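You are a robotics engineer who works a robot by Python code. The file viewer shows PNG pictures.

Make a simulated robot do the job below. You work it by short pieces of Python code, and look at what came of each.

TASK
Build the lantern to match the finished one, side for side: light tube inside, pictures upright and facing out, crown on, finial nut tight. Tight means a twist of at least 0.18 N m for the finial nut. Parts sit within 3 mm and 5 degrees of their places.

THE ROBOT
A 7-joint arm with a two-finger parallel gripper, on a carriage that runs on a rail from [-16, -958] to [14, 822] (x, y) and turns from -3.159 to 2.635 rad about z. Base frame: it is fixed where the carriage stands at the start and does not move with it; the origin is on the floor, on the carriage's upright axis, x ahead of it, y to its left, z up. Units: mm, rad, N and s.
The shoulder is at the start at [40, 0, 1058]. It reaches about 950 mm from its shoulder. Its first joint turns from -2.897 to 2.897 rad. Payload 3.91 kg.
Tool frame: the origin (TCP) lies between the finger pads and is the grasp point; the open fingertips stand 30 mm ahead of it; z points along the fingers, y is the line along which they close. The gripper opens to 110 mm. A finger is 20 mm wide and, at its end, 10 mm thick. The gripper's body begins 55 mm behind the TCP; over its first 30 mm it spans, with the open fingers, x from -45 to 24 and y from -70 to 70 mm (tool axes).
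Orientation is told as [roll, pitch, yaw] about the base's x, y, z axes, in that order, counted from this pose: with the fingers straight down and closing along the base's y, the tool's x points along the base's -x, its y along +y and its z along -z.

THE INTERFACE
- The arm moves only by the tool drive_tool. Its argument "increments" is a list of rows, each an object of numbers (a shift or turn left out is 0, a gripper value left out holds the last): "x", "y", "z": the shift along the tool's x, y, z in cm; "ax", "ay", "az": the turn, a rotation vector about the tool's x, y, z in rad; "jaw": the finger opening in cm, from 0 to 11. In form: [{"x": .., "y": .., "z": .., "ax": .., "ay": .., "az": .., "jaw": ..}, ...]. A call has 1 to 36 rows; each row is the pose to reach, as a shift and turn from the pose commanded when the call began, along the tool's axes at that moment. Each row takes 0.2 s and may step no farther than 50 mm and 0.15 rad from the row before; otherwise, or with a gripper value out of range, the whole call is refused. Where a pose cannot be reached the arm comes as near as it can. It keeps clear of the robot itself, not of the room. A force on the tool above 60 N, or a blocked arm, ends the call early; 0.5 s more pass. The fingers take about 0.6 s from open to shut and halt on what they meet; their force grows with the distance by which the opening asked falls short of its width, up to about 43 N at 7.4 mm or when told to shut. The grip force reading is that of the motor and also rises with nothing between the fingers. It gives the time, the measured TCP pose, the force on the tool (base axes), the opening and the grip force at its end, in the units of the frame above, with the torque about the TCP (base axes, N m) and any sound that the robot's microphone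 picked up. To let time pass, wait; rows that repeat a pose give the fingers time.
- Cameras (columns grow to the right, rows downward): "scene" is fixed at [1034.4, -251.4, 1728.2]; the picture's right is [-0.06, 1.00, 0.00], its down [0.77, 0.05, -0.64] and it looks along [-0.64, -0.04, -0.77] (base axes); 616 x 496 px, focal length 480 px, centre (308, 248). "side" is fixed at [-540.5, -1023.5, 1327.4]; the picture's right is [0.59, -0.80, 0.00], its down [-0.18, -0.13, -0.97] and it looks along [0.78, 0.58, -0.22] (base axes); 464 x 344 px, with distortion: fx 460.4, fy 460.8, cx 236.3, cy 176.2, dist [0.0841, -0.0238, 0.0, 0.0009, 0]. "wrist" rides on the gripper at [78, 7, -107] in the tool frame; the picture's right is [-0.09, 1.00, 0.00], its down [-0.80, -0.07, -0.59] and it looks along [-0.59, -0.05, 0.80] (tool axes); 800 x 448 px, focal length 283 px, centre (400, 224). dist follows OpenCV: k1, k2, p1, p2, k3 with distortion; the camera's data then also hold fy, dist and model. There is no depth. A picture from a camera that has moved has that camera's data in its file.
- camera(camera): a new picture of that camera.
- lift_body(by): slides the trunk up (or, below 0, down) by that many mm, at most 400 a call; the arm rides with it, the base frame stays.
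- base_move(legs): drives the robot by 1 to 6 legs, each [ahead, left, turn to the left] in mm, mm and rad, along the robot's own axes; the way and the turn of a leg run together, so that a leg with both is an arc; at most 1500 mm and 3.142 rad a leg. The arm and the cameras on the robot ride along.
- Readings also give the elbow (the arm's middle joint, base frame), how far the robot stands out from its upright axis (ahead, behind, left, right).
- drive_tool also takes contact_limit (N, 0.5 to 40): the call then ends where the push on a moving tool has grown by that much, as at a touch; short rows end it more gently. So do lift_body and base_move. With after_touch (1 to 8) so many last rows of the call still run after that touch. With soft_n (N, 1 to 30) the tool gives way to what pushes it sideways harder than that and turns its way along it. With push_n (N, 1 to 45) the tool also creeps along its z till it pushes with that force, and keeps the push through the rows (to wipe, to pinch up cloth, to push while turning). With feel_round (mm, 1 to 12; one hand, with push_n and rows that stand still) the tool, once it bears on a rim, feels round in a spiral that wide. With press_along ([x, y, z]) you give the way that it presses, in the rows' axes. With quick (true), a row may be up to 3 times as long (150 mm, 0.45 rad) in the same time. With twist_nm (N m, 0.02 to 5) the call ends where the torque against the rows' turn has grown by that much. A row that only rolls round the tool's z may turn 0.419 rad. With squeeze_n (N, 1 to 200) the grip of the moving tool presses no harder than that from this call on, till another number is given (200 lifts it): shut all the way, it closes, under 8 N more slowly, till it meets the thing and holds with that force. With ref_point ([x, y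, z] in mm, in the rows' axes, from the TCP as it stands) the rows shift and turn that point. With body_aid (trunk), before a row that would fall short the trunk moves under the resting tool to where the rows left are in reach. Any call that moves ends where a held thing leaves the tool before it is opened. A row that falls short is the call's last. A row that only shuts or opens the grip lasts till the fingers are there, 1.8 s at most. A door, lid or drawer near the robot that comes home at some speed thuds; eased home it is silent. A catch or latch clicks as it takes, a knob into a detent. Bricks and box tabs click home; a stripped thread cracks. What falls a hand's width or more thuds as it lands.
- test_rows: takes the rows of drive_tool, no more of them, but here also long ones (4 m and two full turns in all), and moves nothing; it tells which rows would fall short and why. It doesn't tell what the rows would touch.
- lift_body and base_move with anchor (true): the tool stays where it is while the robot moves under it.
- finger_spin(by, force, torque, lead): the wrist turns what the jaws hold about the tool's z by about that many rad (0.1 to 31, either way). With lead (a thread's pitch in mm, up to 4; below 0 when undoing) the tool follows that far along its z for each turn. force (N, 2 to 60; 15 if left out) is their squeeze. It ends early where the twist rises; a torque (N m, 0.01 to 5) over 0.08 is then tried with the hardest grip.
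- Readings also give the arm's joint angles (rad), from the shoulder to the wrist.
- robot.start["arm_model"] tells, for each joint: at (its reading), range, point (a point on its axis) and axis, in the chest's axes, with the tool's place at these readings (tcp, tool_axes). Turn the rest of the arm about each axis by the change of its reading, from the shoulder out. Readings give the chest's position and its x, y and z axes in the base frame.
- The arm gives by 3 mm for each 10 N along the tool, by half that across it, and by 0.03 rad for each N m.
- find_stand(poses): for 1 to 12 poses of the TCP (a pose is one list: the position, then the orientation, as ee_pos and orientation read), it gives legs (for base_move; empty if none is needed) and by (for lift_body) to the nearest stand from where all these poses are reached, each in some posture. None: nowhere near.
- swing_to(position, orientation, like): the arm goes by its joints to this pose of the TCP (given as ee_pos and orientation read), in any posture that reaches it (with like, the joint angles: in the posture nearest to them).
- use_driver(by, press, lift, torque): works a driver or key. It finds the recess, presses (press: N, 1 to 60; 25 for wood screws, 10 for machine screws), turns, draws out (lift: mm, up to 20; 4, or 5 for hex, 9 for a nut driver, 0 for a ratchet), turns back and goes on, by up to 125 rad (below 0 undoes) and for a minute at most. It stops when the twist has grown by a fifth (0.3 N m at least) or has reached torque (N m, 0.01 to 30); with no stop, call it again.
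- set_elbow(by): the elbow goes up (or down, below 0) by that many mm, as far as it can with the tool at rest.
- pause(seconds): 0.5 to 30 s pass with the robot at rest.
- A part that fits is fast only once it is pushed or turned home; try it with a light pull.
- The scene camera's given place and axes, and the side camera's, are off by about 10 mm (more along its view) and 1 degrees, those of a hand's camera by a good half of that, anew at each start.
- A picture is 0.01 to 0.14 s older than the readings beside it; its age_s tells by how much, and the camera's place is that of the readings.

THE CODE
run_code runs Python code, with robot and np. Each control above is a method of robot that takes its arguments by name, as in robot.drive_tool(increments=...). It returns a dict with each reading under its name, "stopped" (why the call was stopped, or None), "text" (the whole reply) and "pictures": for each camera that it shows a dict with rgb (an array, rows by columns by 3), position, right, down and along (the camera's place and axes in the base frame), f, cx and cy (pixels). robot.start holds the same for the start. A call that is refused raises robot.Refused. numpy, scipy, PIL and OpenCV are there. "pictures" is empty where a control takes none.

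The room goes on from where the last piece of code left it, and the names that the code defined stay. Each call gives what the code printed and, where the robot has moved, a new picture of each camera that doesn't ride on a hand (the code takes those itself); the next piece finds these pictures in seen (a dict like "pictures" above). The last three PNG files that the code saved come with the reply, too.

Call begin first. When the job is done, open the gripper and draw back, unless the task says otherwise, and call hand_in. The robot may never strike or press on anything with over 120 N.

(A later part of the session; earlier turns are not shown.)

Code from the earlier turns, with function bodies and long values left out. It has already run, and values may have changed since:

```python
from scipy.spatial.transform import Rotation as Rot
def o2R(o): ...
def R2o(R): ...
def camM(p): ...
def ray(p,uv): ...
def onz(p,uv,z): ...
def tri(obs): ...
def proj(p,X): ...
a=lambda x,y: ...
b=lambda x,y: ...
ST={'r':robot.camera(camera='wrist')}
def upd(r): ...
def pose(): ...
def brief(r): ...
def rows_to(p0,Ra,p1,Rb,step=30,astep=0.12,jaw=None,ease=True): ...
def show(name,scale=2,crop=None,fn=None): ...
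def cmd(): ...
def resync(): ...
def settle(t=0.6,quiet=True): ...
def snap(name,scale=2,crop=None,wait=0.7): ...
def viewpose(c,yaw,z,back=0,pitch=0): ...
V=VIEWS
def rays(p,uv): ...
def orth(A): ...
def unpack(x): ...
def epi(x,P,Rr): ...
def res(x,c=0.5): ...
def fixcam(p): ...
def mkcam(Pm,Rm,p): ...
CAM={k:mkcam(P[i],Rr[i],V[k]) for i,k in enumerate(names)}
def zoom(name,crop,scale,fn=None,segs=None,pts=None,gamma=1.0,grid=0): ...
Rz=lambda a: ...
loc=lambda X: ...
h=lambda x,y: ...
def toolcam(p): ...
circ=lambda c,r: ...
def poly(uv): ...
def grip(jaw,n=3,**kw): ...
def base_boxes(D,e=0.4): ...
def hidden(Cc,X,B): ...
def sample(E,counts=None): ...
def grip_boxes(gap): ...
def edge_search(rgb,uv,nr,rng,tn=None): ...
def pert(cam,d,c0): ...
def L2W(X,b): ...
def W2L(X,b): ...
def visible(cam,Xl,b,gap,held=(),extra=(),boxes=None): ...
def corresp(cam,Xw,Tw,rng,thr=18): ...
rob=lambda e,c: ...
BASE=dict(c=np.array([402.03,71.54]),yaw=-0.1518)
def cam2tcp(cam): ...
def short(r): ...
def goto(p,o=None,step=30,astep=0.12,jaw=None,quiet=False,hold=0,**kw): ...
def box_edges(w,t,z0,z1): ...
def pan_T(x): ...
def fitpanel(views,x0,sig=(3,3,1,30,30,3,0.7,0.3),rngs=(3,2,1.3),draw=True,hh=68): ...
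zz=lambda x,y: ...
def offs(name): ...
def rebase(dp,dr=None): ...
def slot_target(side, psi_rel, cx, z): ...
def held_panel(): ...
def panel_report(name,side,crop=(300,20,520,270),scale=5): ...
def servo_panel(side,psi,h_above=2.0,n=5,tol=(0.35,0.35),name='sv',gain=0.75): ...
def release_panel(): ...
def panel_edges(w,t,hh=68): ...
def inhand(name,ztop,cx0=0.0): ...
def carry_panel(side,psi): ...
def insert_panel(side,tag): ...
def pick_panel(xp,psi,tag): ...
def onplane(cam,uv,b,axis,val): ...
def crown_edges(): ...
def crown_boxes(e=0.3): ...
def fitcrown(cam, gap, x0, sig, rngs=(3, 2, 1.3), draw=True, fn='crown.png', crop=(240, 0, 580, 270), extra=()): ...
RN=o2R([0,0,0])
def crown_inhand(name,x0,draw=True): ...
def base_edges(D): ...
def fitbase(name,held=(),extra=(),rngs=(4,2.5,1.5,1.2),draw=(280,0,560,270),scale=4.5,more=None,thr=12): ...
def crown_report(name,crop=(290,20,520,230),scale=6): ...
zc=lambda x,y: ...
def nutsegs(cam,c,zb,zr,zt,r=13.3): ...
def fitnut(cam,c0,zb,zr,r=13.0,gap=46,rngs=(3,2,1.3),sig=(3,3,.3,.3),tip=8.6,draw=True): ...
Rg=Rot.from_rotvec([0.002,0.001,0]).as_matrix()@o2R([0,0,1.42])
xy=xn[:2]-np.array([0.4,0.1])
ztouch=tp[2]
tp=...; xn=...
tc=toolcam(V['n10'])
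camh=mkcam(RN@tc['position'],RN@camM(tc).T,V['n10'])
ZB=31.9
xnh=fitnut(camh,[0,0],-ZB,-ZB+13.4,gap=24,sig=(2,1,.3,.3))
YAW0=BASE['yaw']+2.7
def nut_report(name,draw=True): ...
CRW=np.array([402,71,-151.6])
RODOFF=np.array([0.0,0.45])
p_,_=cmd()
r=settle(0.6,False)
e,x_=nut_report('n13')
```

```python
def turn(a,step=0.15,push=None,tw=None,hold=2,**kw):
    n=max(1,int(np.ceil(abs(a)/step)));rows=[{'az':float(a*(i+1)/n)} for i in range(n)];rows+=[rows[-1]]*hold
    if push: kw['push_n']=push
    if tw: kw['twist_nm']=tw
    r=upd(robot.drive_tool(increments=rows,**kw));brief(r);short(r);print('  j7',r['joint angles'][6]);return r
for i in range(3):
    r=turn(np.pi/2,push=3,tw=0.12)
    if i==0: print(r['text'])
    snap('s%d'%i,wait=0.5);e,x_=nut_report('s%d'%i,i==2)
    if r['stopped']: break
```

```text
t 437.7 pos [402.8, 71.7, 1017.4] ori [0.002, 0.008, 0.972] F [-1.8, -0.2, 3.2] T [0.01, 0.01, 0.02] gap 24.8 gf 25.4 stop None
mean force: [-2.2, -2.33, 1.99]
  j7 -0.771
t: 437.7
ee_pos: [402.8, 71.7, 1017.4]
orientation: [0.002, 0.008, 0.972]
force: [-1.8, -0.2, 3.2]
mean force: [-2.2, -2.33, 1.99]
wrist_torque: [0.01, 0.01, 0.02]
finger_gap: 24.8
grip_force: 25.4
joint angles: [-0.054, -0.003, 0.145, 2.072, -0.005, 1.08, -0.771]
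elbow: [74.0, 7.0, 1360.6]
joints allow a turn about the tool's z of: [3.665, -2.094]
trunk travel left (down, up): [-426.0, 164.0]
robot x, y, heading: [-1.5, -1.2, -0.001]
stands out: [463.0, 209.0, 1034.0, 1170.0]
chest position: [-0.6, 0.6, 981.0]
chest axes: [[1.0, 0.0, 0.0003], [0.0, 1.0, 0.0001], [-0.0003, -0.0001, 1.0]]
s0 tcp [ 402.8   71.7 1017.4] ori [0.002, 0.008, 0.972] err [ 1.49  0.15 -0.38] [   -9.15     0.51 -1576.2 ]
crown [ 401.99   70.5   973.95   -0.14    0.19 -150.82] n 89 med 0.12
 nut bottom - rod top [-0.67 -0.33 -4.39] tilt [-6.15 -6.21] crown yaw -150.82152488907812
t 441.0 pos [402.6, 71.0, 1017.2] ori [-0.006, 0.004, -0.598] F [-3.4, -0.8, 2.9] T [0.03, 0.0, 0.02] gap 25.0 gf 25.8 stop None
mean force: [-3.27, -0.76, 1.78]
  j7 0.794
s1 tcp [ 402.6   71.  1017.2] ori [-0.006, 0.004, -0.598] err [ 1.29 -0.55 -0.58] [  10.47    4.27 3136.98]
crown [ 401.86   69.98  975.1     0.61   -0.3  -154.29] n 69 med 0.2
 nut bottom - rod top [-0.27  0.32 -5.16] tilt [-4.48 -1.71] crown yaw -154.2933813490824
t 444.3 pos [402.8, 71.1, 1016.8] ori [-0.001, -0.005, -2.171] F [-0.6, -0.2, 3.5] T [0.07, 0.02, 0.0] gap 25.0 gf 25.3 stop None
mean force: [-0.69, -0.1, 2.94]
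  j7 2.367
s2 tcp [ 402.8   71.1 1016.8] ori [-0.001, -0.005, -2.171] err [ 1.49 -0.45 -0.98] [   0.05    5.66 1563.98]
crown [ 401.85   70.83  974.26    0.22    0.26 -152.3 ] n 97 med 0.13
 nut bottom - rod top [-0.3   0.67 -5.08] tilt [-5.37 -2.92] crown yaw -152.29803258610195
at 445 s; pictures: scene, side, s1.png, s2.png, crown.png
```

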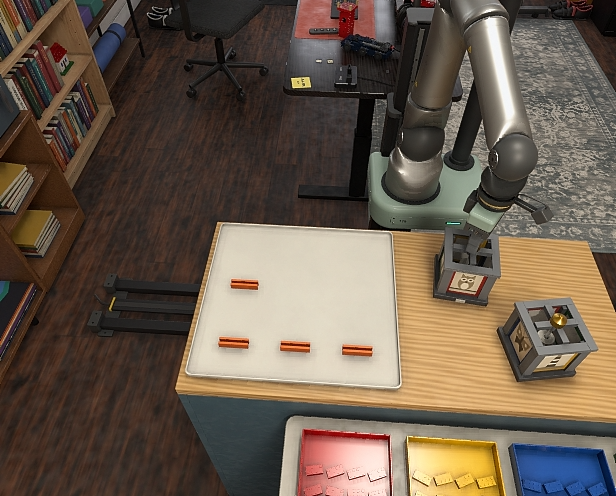

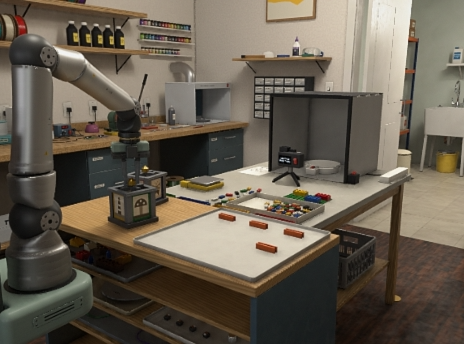

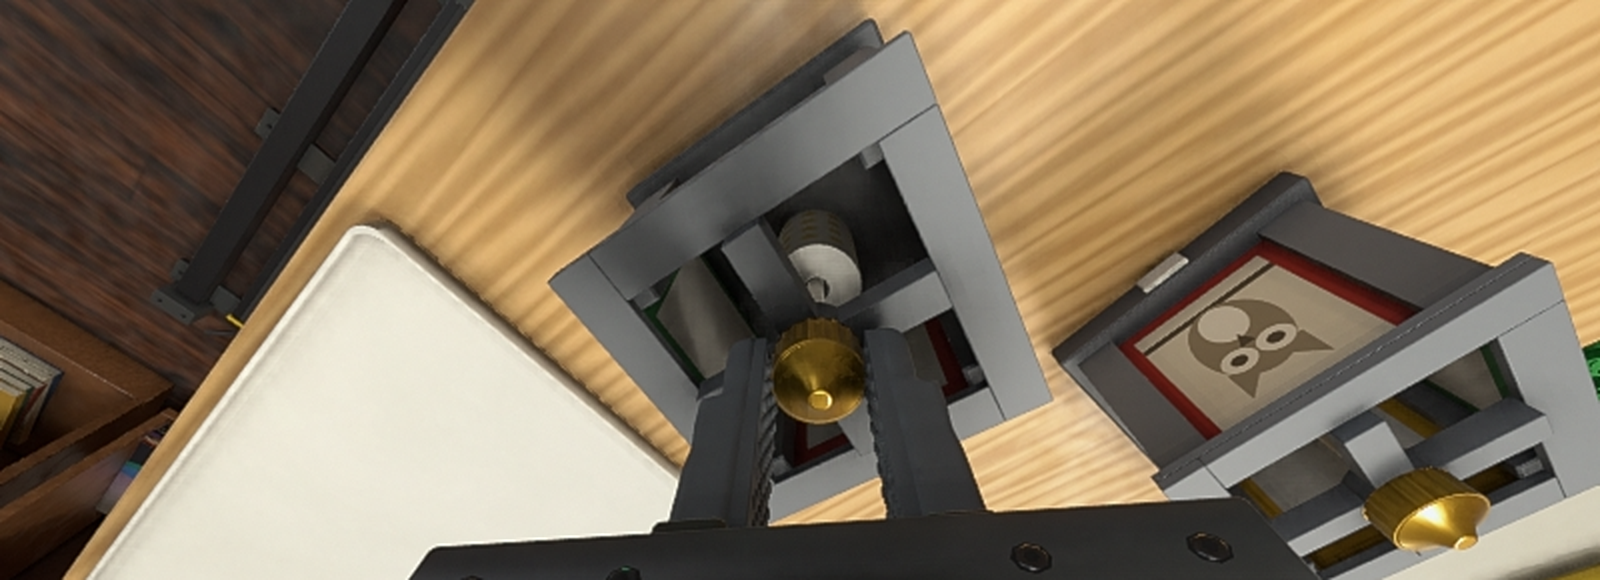

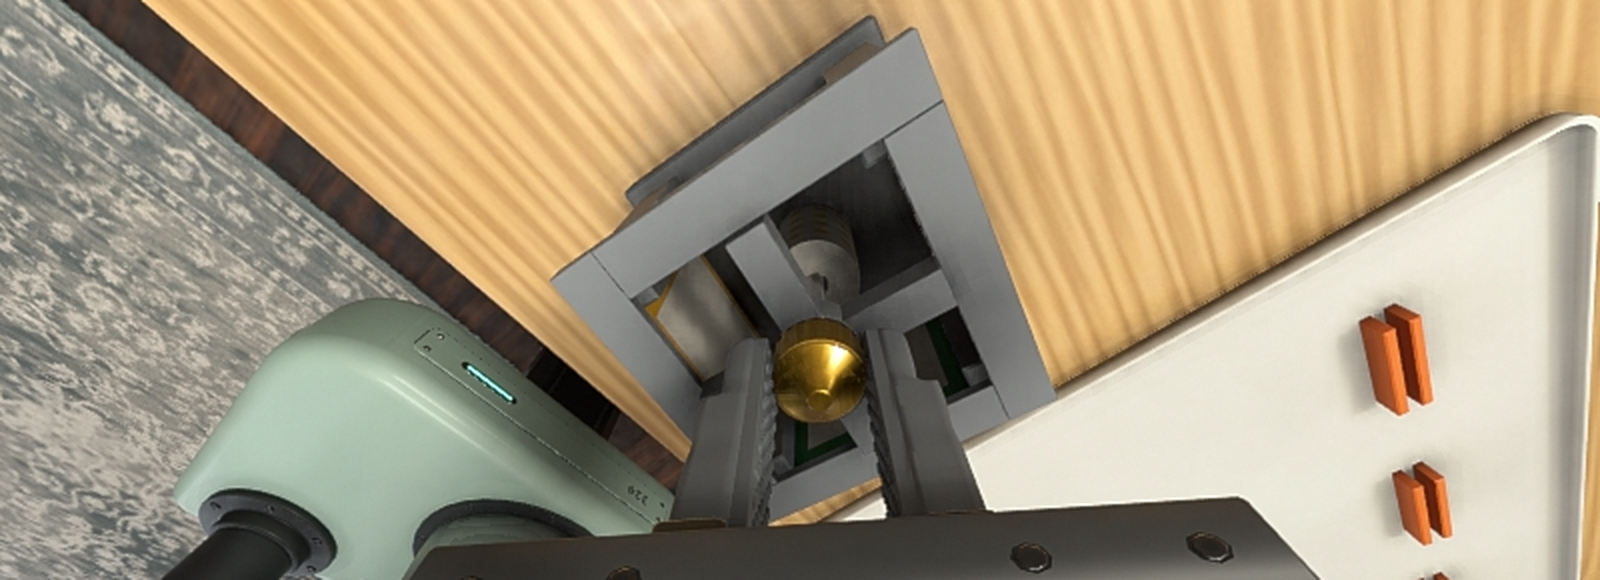

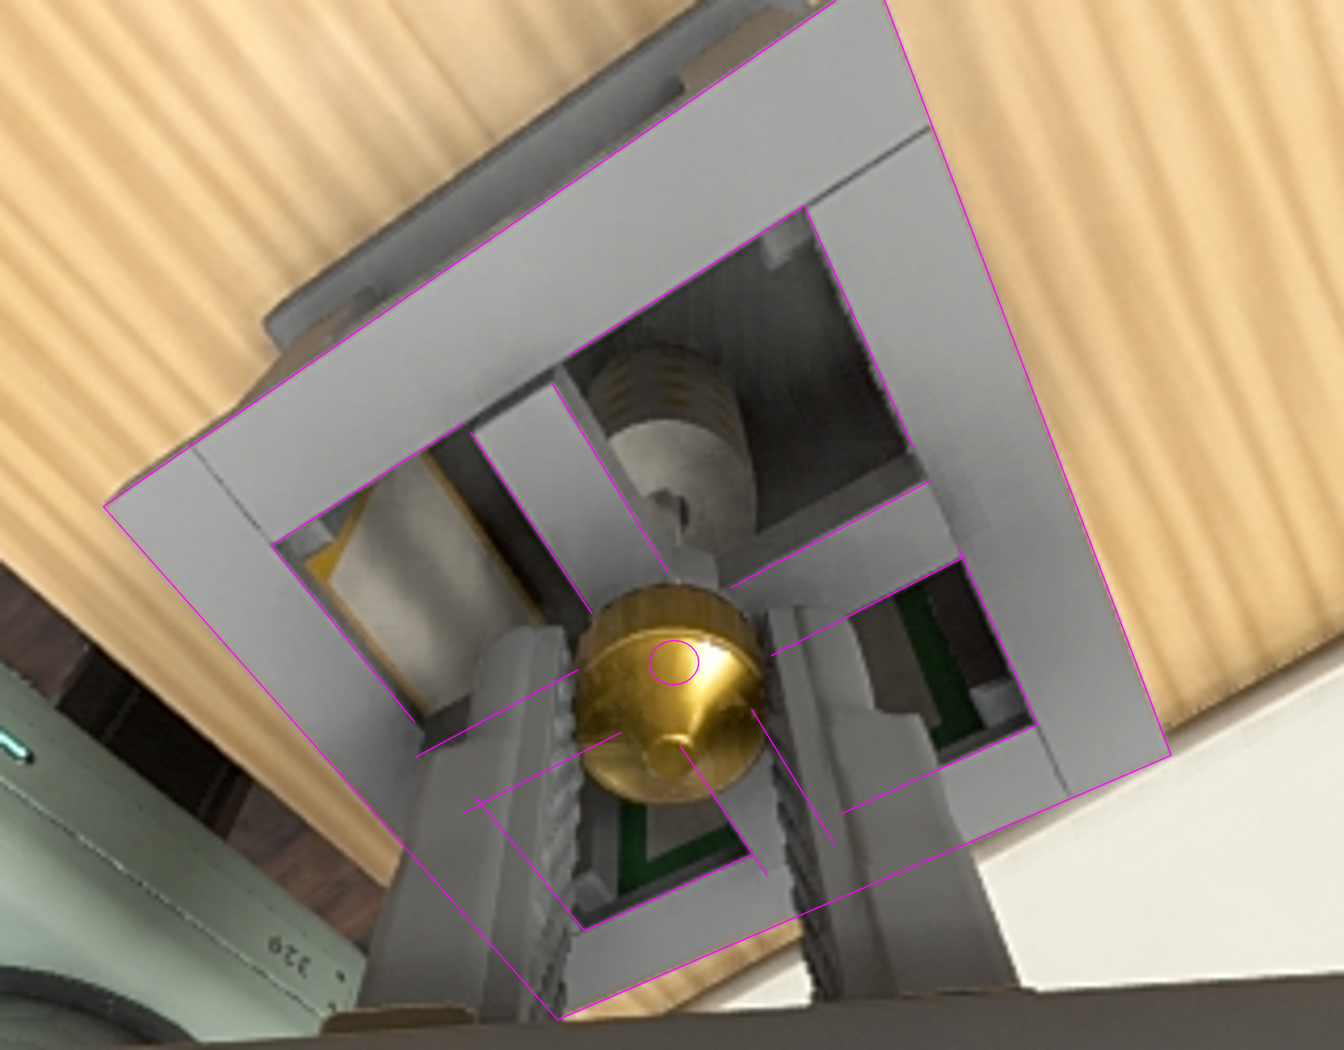

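```python
def rel(x=0,y=0,z=0,n=2,hold=3,**kw):
    # shift in base axes
    _,R_=pose();d=R_.T@np.array([x,y,z],float)/10
    rows=[dict(x=float(d[0]*(i+1)/n),y=float(d[1]*(i+1)/n),z=float(d[2]*(i+1)/n)) for i in range(n)];rows+=[rows[-1]]*hold
    r=upd(robot.drive_tool(increments=rows,**kw));brief(r);short(r);return r
rel(-0.2,0,1.0)
r=settle(1,False);short(r)
rel(0,0,0.8)
r=settle(1,False);short(r)
rel(0,0,-0.8)
r=settle(1,False);short(r)
```

```text
t 445.9 pos [402.6, 71.1, 1016.8] ori [0.001, -0.001, -2.169] F [-0.7, -2.3, -0.6] T [0.01, 0.08, 0.01] gap 25.0 gf 25.2 stop None
mean force: [0.34, -2.85, 0.09]
t 446.9 pos [402.6, 71.1, 1016.8] ori [0.001, -0.001, -2.169] F [0.2, -3.8, 0.1] T [0.06, 0.1, 0.02] gap 25.0 gf 25.1 stop None
mean force: [0.27, -2.71, -0.04]
t 448.0 pos [402.7, 71.1, 1016.8] ori [0.001, -0.001, -2.167] F [-2.6, -0.3, -2.0] T [0.02, 0.08, -0.02] gap 25.0 gf 24.8 stop None
mean force: [-2.47, -0.74, -2.26]
t 449.0 pos [402.7, 71.1, 1016.8] ori [0.0, -0.001, -2.167] F [-2.1, -0.5, -2.0] T [0.05, 0.12, 0.0] gap 25.0 gf 25.1 stop None
mean force: [-2.58, -0.77, -2.09]
t 450.1 pos [402.6, 71.1, 1016.8] ori [0.001, -0.001, -2.167] F [-1.4, -0.2, -2.9] T [0.02, 0.05, 0.02] gap 25.0 gf 26.0 stop None
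mean force: [0.22, -0.83, -3.18]
t 451.1 pos [402.6, 71.1, 1016.8] ori [0.003, -0.001, -2.167] F [0.3, -0.6, -3.1] T [0.0, 0.02, 0.04] gap 25.0 gf 25.2 stop None
mean force: [-0.04, -0.84, -3.01]
at 451 s; pictures: scene, side
```

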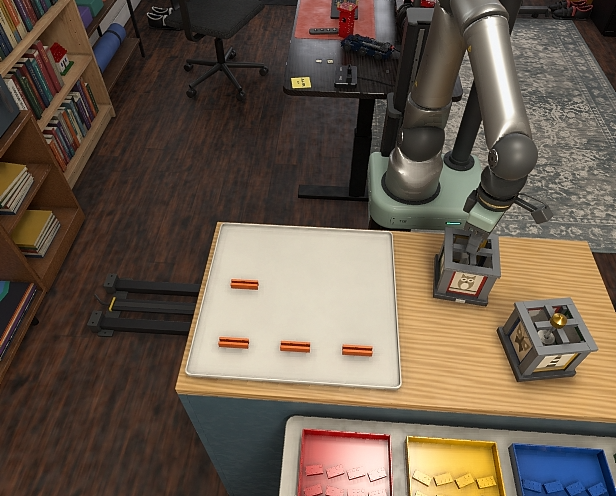

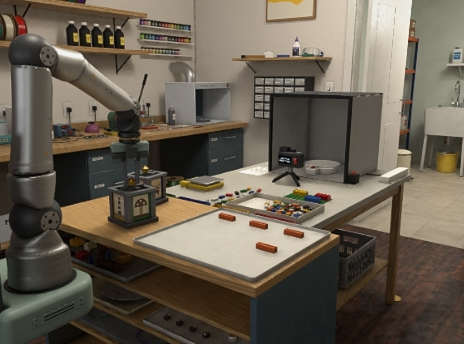

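```python
rel(0,0,-0.8,hold=1)
def back_and_grip(a,zrel=None,sq=30):
    grip(38,n=2)
    n=int(np.ceil(a/0.28));rows=[{'az':float(-a*(i+1)/n)} for i in range(n)];rows+=[rows[-1]]
    upd(robot.drive_tool(increments=rows))
    for i in range(3):
        settle(0.5);ST['cp'],ST['cR']=pose();snap('sb',wait=0)
        e,x_=nut_report('sb',False)
        dz=0 if zrel is None else zrel-e[2]
        if np.hypot(*e[:2])<0.7 and abs(dz)<0.9: break
        if i<2: rel(-0.6*e[0],-0.6*e[1],0.8*dz if abs(dz)>0.6 else 0,n=1,hold=1)
    grip(0,squeeze_n=sq);return e,x_
xnh[:2]=0
zrel=-5.1
back_and_grip(4.7,zrel)
r=turn(4.7,step=0.2,push=3,tw=0.1)
snap('s3',wait=0.5);e,x_=nut_report('s3')
tc=toolcam(V['s3']);camh=mkcam(RN@tc['position'],RN@camM(tc).T,V['s3'])
```

```text
t 451.8 pos [402.7, 71.2, 1016.8] ori [0.003, -0.003, -2.167] F [-3.0, -3.7, -0.2] T [-0.04, 0.02, -0.01] gap 25.0 gf 24.9 stop None

t 453.0 pos [402.7, 71.1, 1016.8] ori [0.003, -0.001, -2.167] F [0.0, -0.5, 0.2] T [-0.01, -0.01, 0.01] gap 37.8 gf 0.1 stop None
sb tcp [ 402.    71.3 1016. ] ori [0.002, 0.003, 2.535] err [0. 0. 0.] [0. 0. 0.]
crown [ 402.37   70.91  974.18   -0.06   -0.28 -149.94] n 81 med 0.16
 nut bottom - rod top [-0.71  0.29 -5.47] tilt [ 0.94 -5.35] crown yaw -149.93621167862074
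t 457.8 pos [402.0, 71.3, 1016.0] ori [0.002, 0.003, 2.533] F [0.2, 0.1, 0.3] T [-0.02, -0.01, -0.01] gap 37.8 gf 0.1 stop None

sb tcp [ 402.    71.3 1016. ] ori [0.002, 0.003, 2.533] err [0. 0. 0.] [0. 0. 0.]
crown [ 402.36   70.94  974.16   -0.06   -0.27 -150.08] n 83 med 0.17
 nut bottom - rod top [-0.69  0.28 -5.45] tilt [ 0.91 -5.37] crown yaw -150.07977516399424
t 458.8 pos [404.0, 72.4, 1017.0] ori [0.004, 0.003, 2.533] F [0.2, -0.1, -0.5] T [0.02, -0.01, -0.03] gap 37.8 gf 0.1 stop None

sb tcp [ 404.    72.4 1017. ] ori [0.004, 0.003, 2.533] err [0. 0. 0.] [0. 0. 0.]
crown [ 402.15   70.86  974.74   -0.04   -0.28 -150.82] n 79 med 0.15
 nut bottom - rod top [ 0.36  0.33 -5.37] tilt [ 0.11 -6.06] crown yaw -150.81765312747729
t 460.5 pos [403.7, 72.0, 1017.0] ori [0.004, 0.003, 2.533] F [-0.3, -1.6, 0.1] T [-0.02, 0.01, 0.02] gap 24.6 gf 28.3 stop None
t 466.0 pos [402.9, 71.8, 1015.2] ori [-0.002, 0.0, -2.17] F [-0.8, 2.5, 2.9] T [0.02, 0.03, 0.03] gap 24.5 gf 27.5 stop None
mean force: [-0.67, 0.62, 2.72]
  j7 2.365
s3 tcp [ 402.9   71.8 1015.2] ori [-0.002, 0.0, -2.172] err [-1.1 -0.6 -1.8] [   5.96    4.48 1578.19]
crown [ 402.25   71.52  973.44    0.23    0.07 -153.07] n 95 med 0.15
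 nut bottom - rod top [-0.06  0.66 -6.19] tilt [-1.11  1.54] crown yaw -153.0660391475637
at 467 s; pictures: scene, side, sb.png, s3.png, crown.png
```

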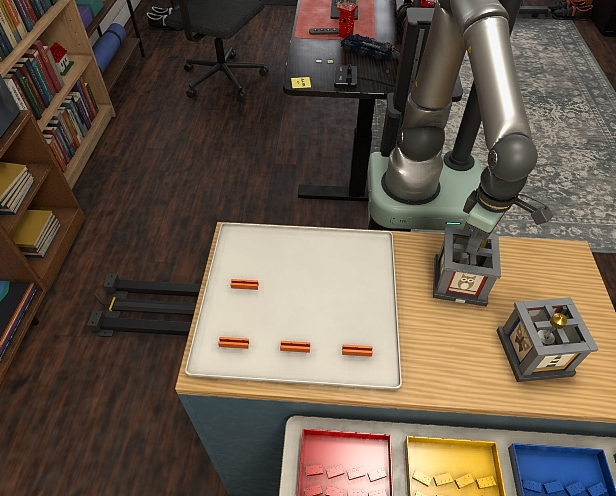

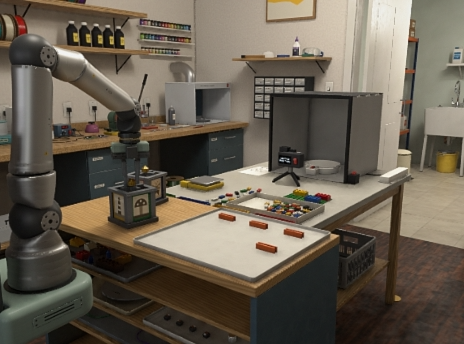

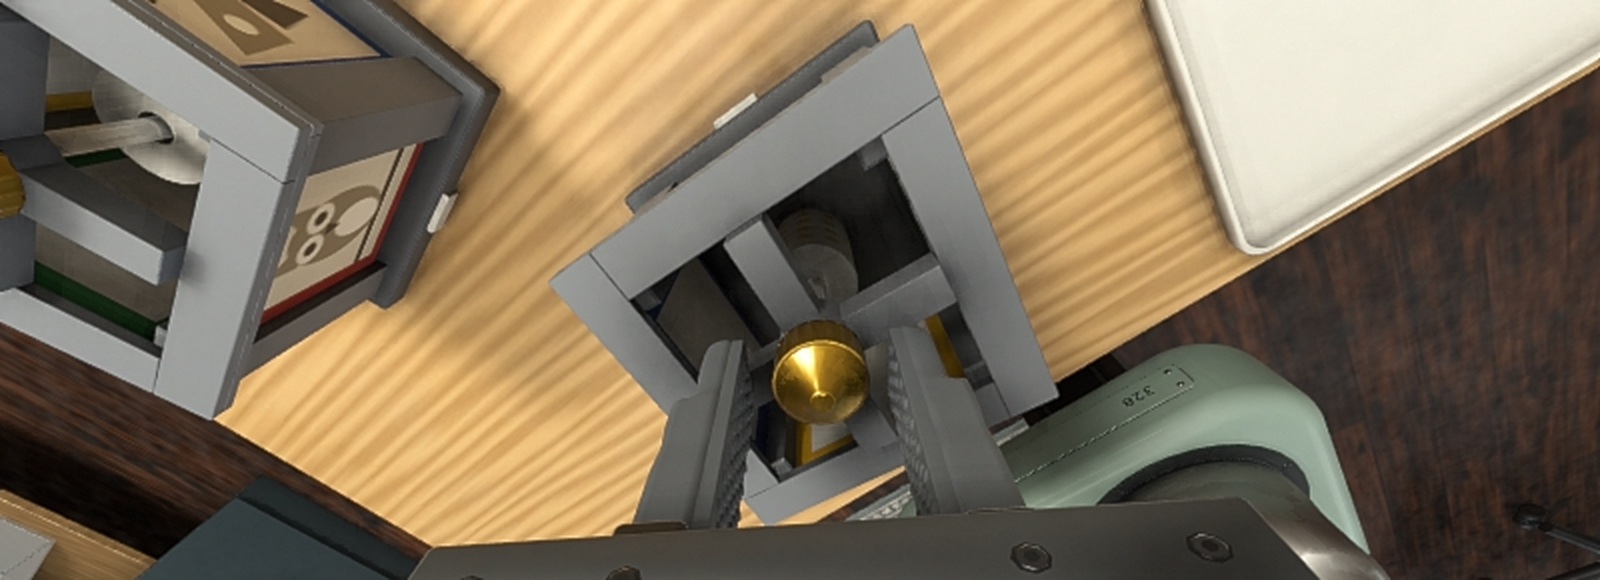

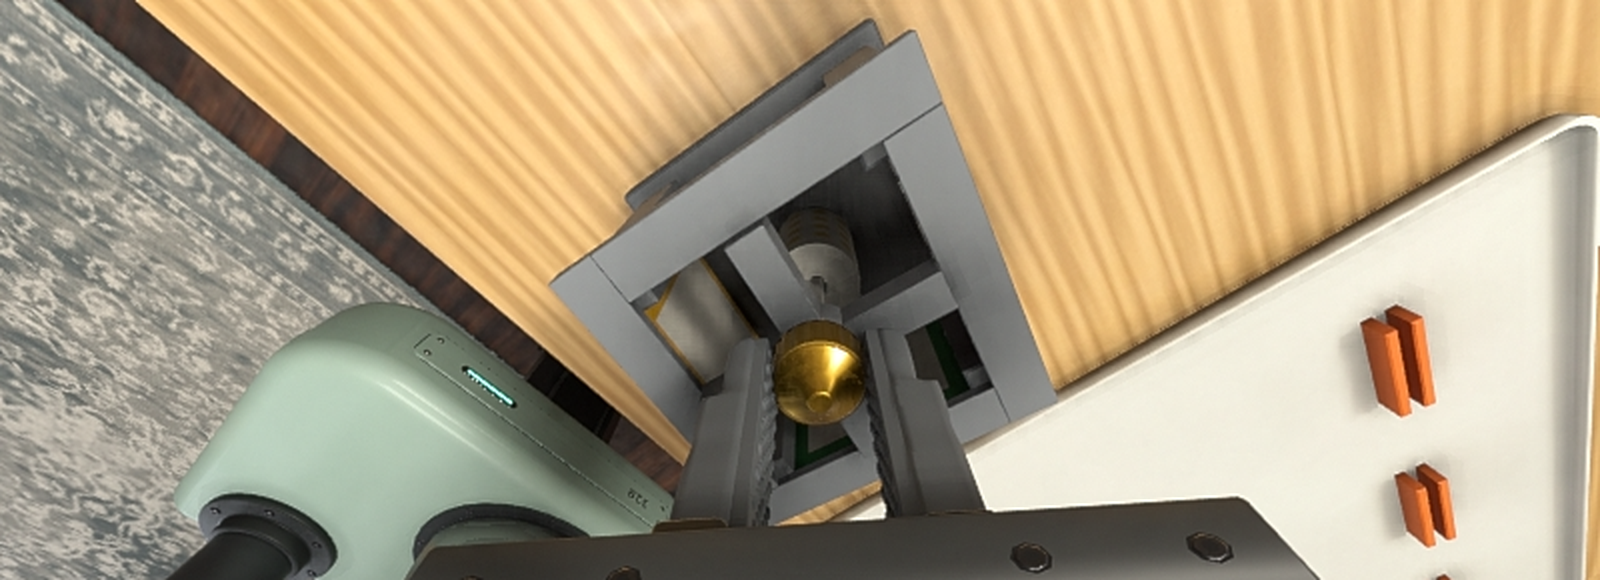

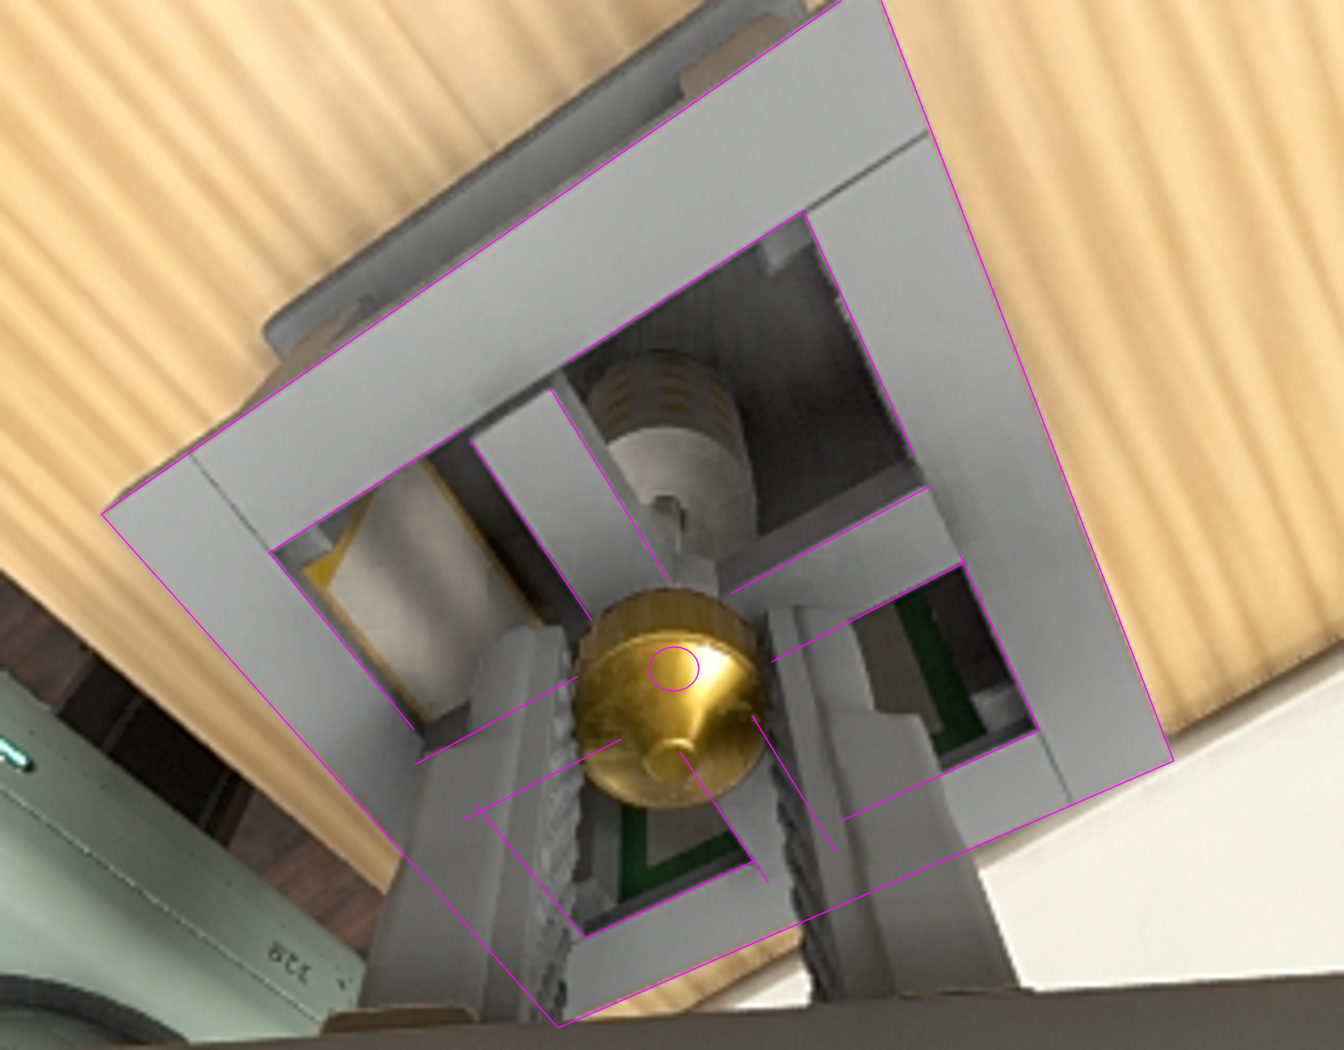

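```python
zrel=-5.85
for k in range(2):
    rel(0,0,0.9,n=1,hold=0)
    back_and_grip(4.7,zrel+0.2,sq=15)
    r=turn(4.7,step=0.16,push=4,tw=0.1)
    snap('s4',wait=0.5);e,x_=nut_report('s4');zrel-=0.75
    print('---- stroke',k,'done')
    if r['stopped'] or abs(x_[5]+152)>30: break
```

```text
t 466.9 pos [402.9, 71.8, 1015.2] ori [-0.002, -0.002, -2.17] F [-1.5, -0.8, -0.3] T [-0.01, -0.06, 0.02] gap 24.5 gf 27.7 stop None

t 467.7 pos [403.0, 71.8, 1015.3] ori [0.0, -0.001, -2.167] F [0.4, -0.2, -0.8] T [0.0, -0.01, -0.02] gap 37.3 gf 0.0 stop None
sb tcp [ 403.1   72.2 1015.5] ori [0.002, 0.002, 2.535] err [0. 0. 0.] [0. 0. 0.]
crown [ 402.52   71.55  973.84   -0.2    -0.39 -150.62] n 80 med 0.17
 nut bottom - rod top [ 1.17  0.25 -6.44] tilt [ 0.43 -2.19] crown yaw -150.62288433336983
t 472.5 pos [403.6, 72.0, 1015.4] ori [0.002, 0.002, 2.533] F [-0.5, -0.4, -0.4] T [0.02, -0.01, -0.01] gap 37.3 gf 0.0 stop None

sb tcp [ 403.7   72.1 1015.3] ori [0.002, 0.002, 2.533] err [0. 0. 0.] [0. 0. 0.]
crown [ 402.46   71.2   974.56   -0.35    0.36 -152.25] n 77 med 0.15
 nut bottom - rod top [-0.64  0.27 -6.61] tilt [ 0.26 -1.86] crown yaw -152.2488788550597
t 473.5 pos [403.4, 72.6, 1015.6] ori [0.002, 0.002, 2.533] F [-0.6, 0.6, -0.1] T [0.01, 0.03, 0.0] gap 37.3 gf 0.1 stop None

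sb tcp [ 403.5   72.6 1015.6] ori [0.002, 0.002, 2.533] err [0. 0. 0.] [0. 0. 0.]
crown [ 402.9    71.86  973.88   -0.15   -0.3  -153.26] n 82 med 0.15
 nut bottom - rod top [ 0.23  0.1  -5.36] tilt [ 0.44 -2.32] crown yaw -153.2644697515356
t 475.8 pos [403.4, 72.3, 1015.6] ori [0.002, 0.001, 2.535] F [-2.5, -0.4, 1.2] T [-0.03, 0.02, 0.01] gap 25.4 gf 12.2 stop None
t 482.6 pos [401.5, 72.7, 1014.6] ori [-0.001, -0.003, -2.169] F [-3.5, 1.2, 6.0] T [0.03, 0.14, 0.02] gap 24.7 gf 12.2 stop None
mean force: [-3.54, 1.64, 3.4]
  j7 2.368
s4 tcp [ 401.5   72.7 1014.6] ori [-0.001, -0.003, -2.169] err [-2.   0.1 -1. ] [   2.28    6.07 1581.18]
crown [ 402.06   71.05  974.45    0.17    0.14 -151.84] n 96 med 0.14
 nut bottom - rod top [-0.22  0.39 -6.82] tilt [-0.67 -3.7 ] crown yaw -151.84034332957762
---- stroke 0 done
t 483.4 pos [401.5, 72.7, 1014.6] ori [-0.001, -0.004, -2.169] F [-2.9, 1.9, 2.2] T [0.05, 0.03, 0.06] gap 24.7 gf 12.8 stop None

t 484.6 pos [401.5, 72.8, 1014.7] ori [0.0, -0.004, -2.169] F [-0.4, -0.1, 0.1] T [0.02, -0.01, -0.03] gap 37.6 gf 0.1 stop None
sb tcp [ 403.4   70.8 1014.4] ori [-0.001, 0.001, 2.534] err [0. 0. 0.] [0. 0. 0.]
crown [ 401.95   71.13  974.58   -0.16   -0.27 -150.57] n 78 med 0.16
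 nut bottom - rod top [ 0.63 -0.51 -7.75] tilt [ 1.73 -0.17] crown yaw -150.57309794556397
t 489.4 pos [403.5, 70.7, 1015.1] ori [-0.001, 0.001, 2.533] F [0.8, -1.3, -0.2] T [0.0, 0.01, 0.0] gap 37.6 gf 0.1 stop None

sb tcp [ 403.6   70.7 1015. ] ori [-0.001, 0.001, 2.533] err [0. 0. 0.] [0. 0. 0.]
crown [ 403.23   70.97  974.2    -0.19   -0.35 -152.07] n 80 med 0.16
 nut bottom - rod top [ 0.6  -0.51 -6.82] tilt [ 2.4 -0.3] crown yaw -152.0730290283246
t 490.4 pos [403.6, 70.7, 1015.0] ori [-0.001, 0.001, 2.533] F [0.0, -0.3, -0.7] T [0.0, 0.0, -0.01] gap 37.6 gf 0.1 stop None

sb tcp [ 403.6   70.7 1015. ] ori [-0.001, 0.001, 2.533] err [0. 0. 0.] [0. 0. 0.]
crown [ 403.23   70.97  974.17   -0.18   -0.33 -151.89] n 80 med 0.15
 nut bottom - rod top [ 0.6  -0.51 -6.84] tilt [ 2.31 -0.32] crown yaw -151.88917218566831
t 492.7 pos [403.2, 71.0, 1015.0] ori [0.001, 0.001, 2.534] F [-0.7, 0.5, -0.2] T [-0.01, 0.02, 0.02] gap 24.7 gf 11.8 stop None
t 499.3 pos [403.2, 71.5, 1013.4] ori [-0.004, 0.0, -2.163] F [-2.6, 2.2, 5.1] T [0.05, 0.09, 0.03] gap 24.7 gf 12.4 stop None
mean force: [-3.24, 2.09, 3.22]
  j7 2.358
s4 tcp [ 403.2   71.5 1013.4] ori [-0.004, 0.0, -2.163] err [-0.4  0.8 -1.6] [   3.08    1.71 1587.19]
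crown [ 402.71   71.26  974.47    0.22    0.16 -151.48] n 94 med 0.13
 nut bottom - rod top [-0.16  0.48 -8.19] tilt [-3.12  2.34] crown yaw -151.47742344076133
---- stroke 1 done
at 500 s; pictures: scene, side, sb.png, s4.png, crown.png
```

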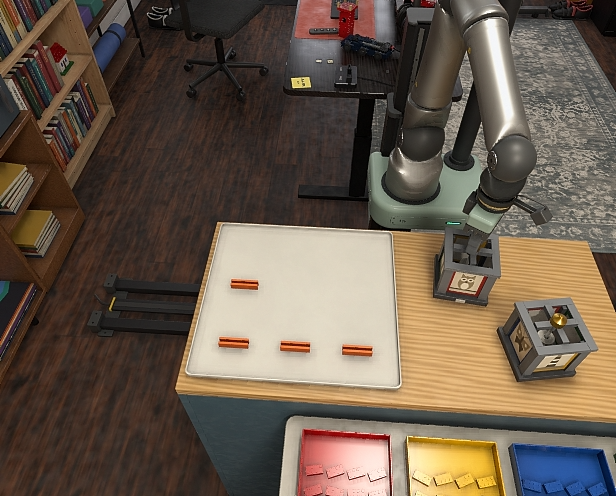

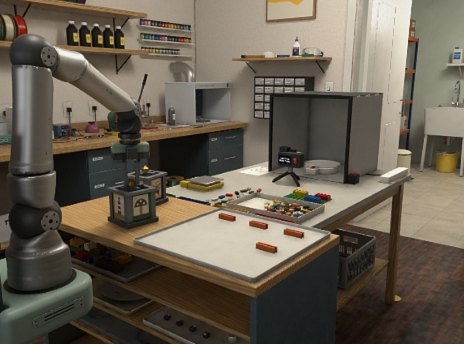

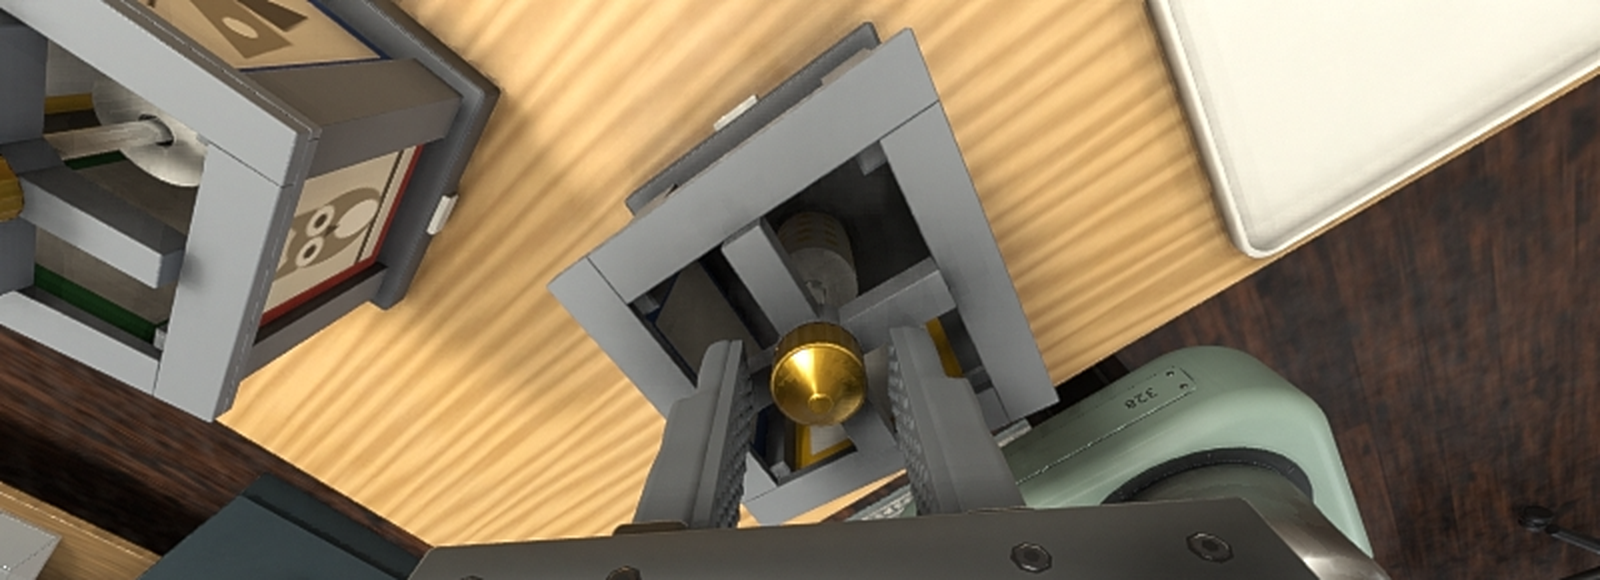

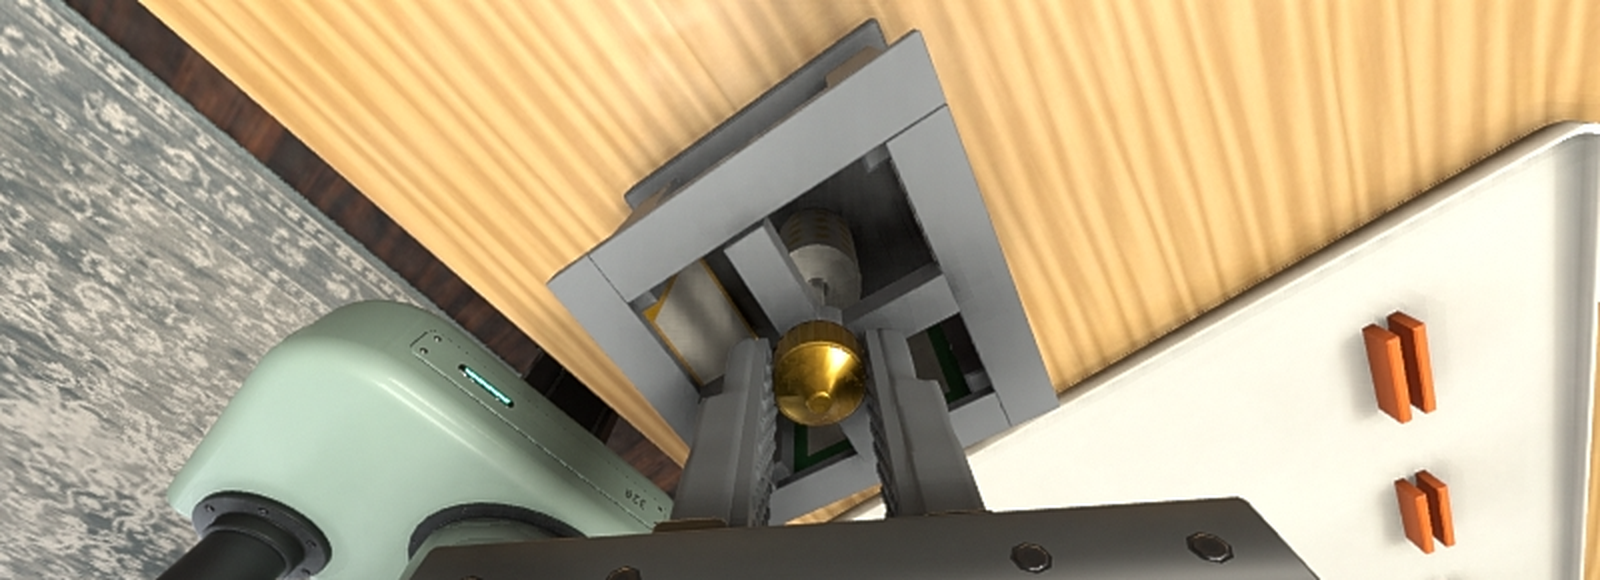

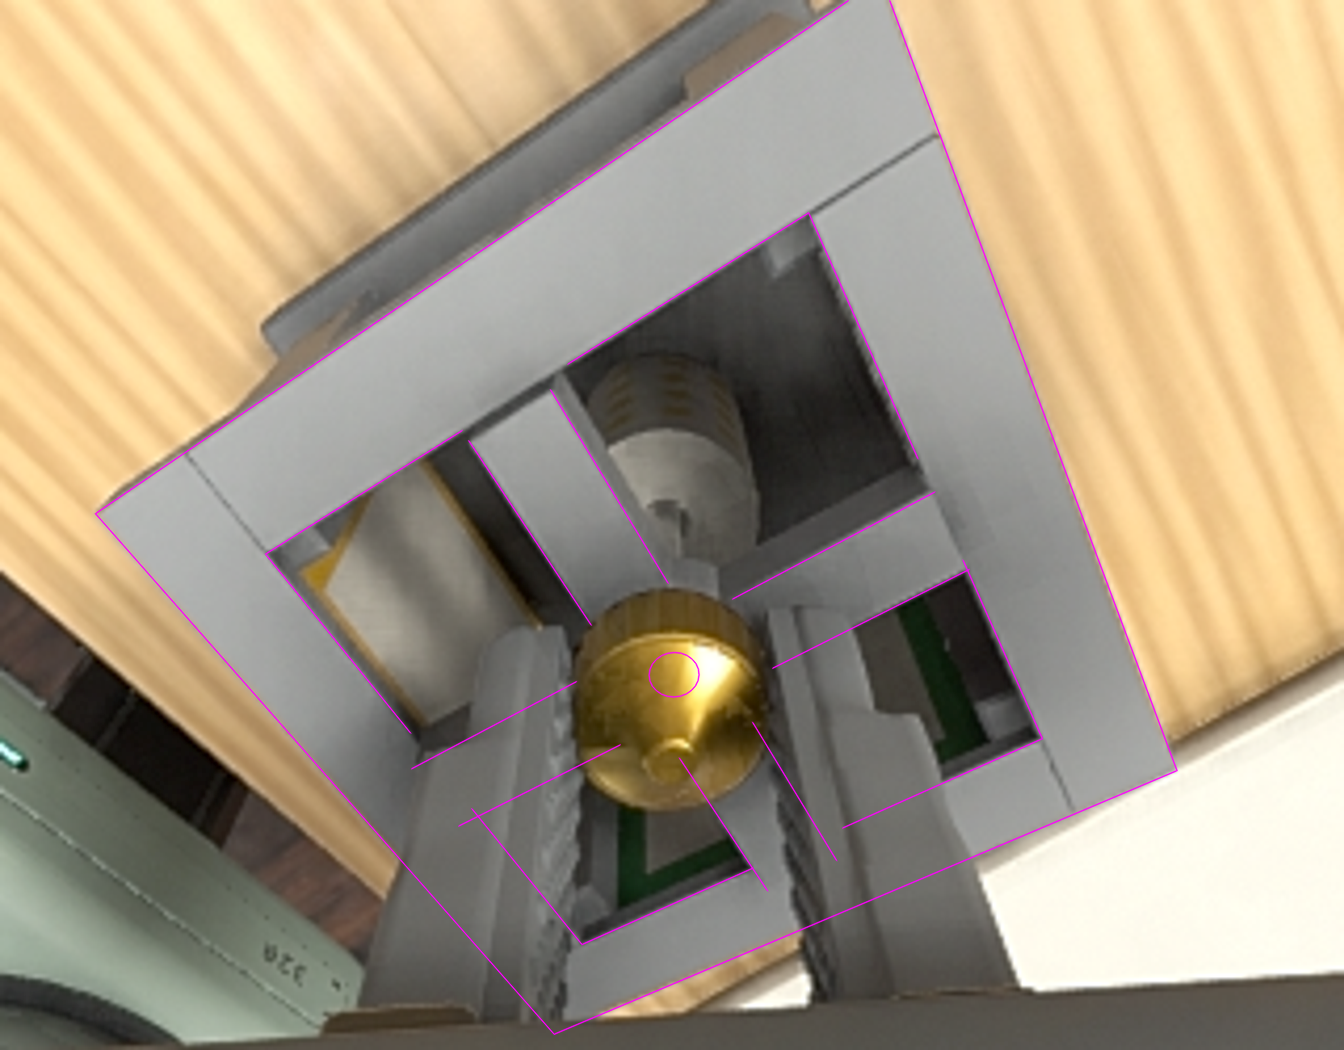

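```python
def slow_stroke(zrel,sq=20,tw=0.09,push=5):
    rel(0,0,1.0,n=1,hold=0)
    j7=ST['last']['joint angles'][6]
    back_and_grip(j7+2.35,zrel+0.2,sq=sq)
    for h_ in range(3):
        r=turn(1.57,step=0.09,push=push,tw=tw,hold=3)
        if r['stopped']: print(r['text'])
        snap('s5',wait=0.5);e,x_=nut_report('s5')
        if r['stopped'] or abs(x_[5]+152)>30 or abs(r['wrist_torque'][2])>0.09: return True
    return False
done=slow_stroke(zrel);zrel-=0.75;print(done)
```

```text
t 500.3 pos [403.2, 71.5, 1013.4] ori [-0.004, -0.001, -2.163] F [-3.3, 1.9, 1.0] T [0.05, -0.03, 0.0] gap 24.7 gf 12.9 stop None

t 501.1 pos [404.1, 70.9, 1012.1] ori [-0.004, -0.001, -2.163] F [-0.1, -0.2, 0.1] T [0.02, -0.01, -0.02] gap 37.4 gf 0.1 stop None
sb tcp [ 403.    70.6 1013.2] ori [-0.003, 0.0, 2.539] err [0. 0. 0.] [0. 0. 0.]
crown [ 401.97   70.52  974.59   -0.18   -0.3  -152.15] n 77 med 0.13
 nut bottom - rod top [ 0.42 -0.09 -9.49] tilt [1.11 1.17] crown yaw -152.1495140685083
t 505.9 pos [401.3, 72.0, 1014.4] ori [-0.003, 0.002, 2.539] F [-0.2, 0.3, -0.2] T [-0.01, 0.02, -0.02] gap 37.4 gf 0.1 stop None

sb tcp [ 401.3   72.  1014.4] ori [-0.003, 0.002, 2.539] err [0. 0. 0.] [0. 0. 0.]
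crown [ 402.38   71.5   974.38   -0.04   -0.4  -151.04] n 81 med 0.18
 nut bottom - rod top [-0.64  0.83 -7.39] tilt [2.79 0.1 ] crown yaw -151.04345201649224
t 506.9 pos [401.9, 71.6, 1014.3] ori [-0.003, 0.0, 2.539] F [0.5, -0.2, -0.1] T [-0.01, -0.03, 0.01] gap 37.4 gf 0.0 stop None

sb tcp [ 401.8   71.6 1014.3] ori [-0.003, 0.002, 2.539] err [0. 0. 0.] [0. 0. 0.]
crown [ 402.11   70.42  975.2     0.18   -0.35 -150.49] n 84 med 0.19
 nut bottom - rod top [-0.57 -0.24 -7.32] tilt [2.09 1.32] crown yaw -150.4867196975861
t 509.0 pos [402.1, 71.9, 1014.3] ori [-0.003, 0.002, 2.541] F [0.3, -0.6, -0.6] T [-0.03, 0.02, 0.0] gap 24.5 gf 17.0 stop None
t 513.4 pos [401.9, 72.0, 1014.1] ori [-0.004, 0.002, 0.969] F [-1.8, 0.2, 5.2] T [-0.05, 0.03, 0.02] gap 24.5 gf 17.1 stop None
mean force: [-0.35, -0.03, 4.96]
  j7 -0.773
s5 tcp [ 401.9   72.  1014.1] ori [-0.004, 0.002, 0.969] err [ 0.1  0.4 -0.2] [    0.2     -1.09 -1570.  ]
crown [ 402.     71.09  974.61   -0.34    0.09 -151.25] n 91 med 0.13
 nut bottom - rod top [-0.53  0.07 -7.59] tilt [ 1.16 -2.94] crown yaw -151.25313946140358
t 518.3 pos [402.0, 72.1, 1013.8] ori [-0.003, 0.0, -0.601] F [-0.4, -0.1, 4.8] T [-0.01, 0.07, 0.01] gap 24.5 gf 16.8 stop None
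mean force: [-0.56, 0.17, 4.84]
  j7 0.798
s5 tcp [ 402.    72.1 1013.8] ori [-0.003, 0.0, -0.601] err [ 0.2  0.5 -0.5] [    2.59    -1.78 -3140.  ]
crown [ 402.87   72.07  974.53    0.11    0.3  -151.22] n 82 med 0.16
 nut bottom - rod top [-0.57  0.26 -7.87] tilt [-1.85 -1.06] crown yaw -151.2219145855521
t 523.2 pos [403.2, 72.0, 1014.1] ori [0.001, -0.005, -2.168] F [-0.4, -0.1, 4.4] T [-0.07, -0.01, 0.02] gap 24.4 gf 17.2 stop None
mean force: [-0.49, -0.16, 4.87]
  j7 2.363
s5 tcp [ 403.2   72.  1014.1] ori [0.001, -0.005, -2.168] err [ 1.4  0.4 -0.2] [  -5.8     6.83 1576.18]
crown [ 402.68   71.08  974.61    0.21    0.16 -151.97] n 95 med 0.13
 nut bottom - rod top [-0.34  0.3  -8.1 ] tilt [-1.6  -2.47] crown yaw -151.9677343442151
False
at 524 s; pictures: scene, side, sb.png, s5.png, crown.png
```

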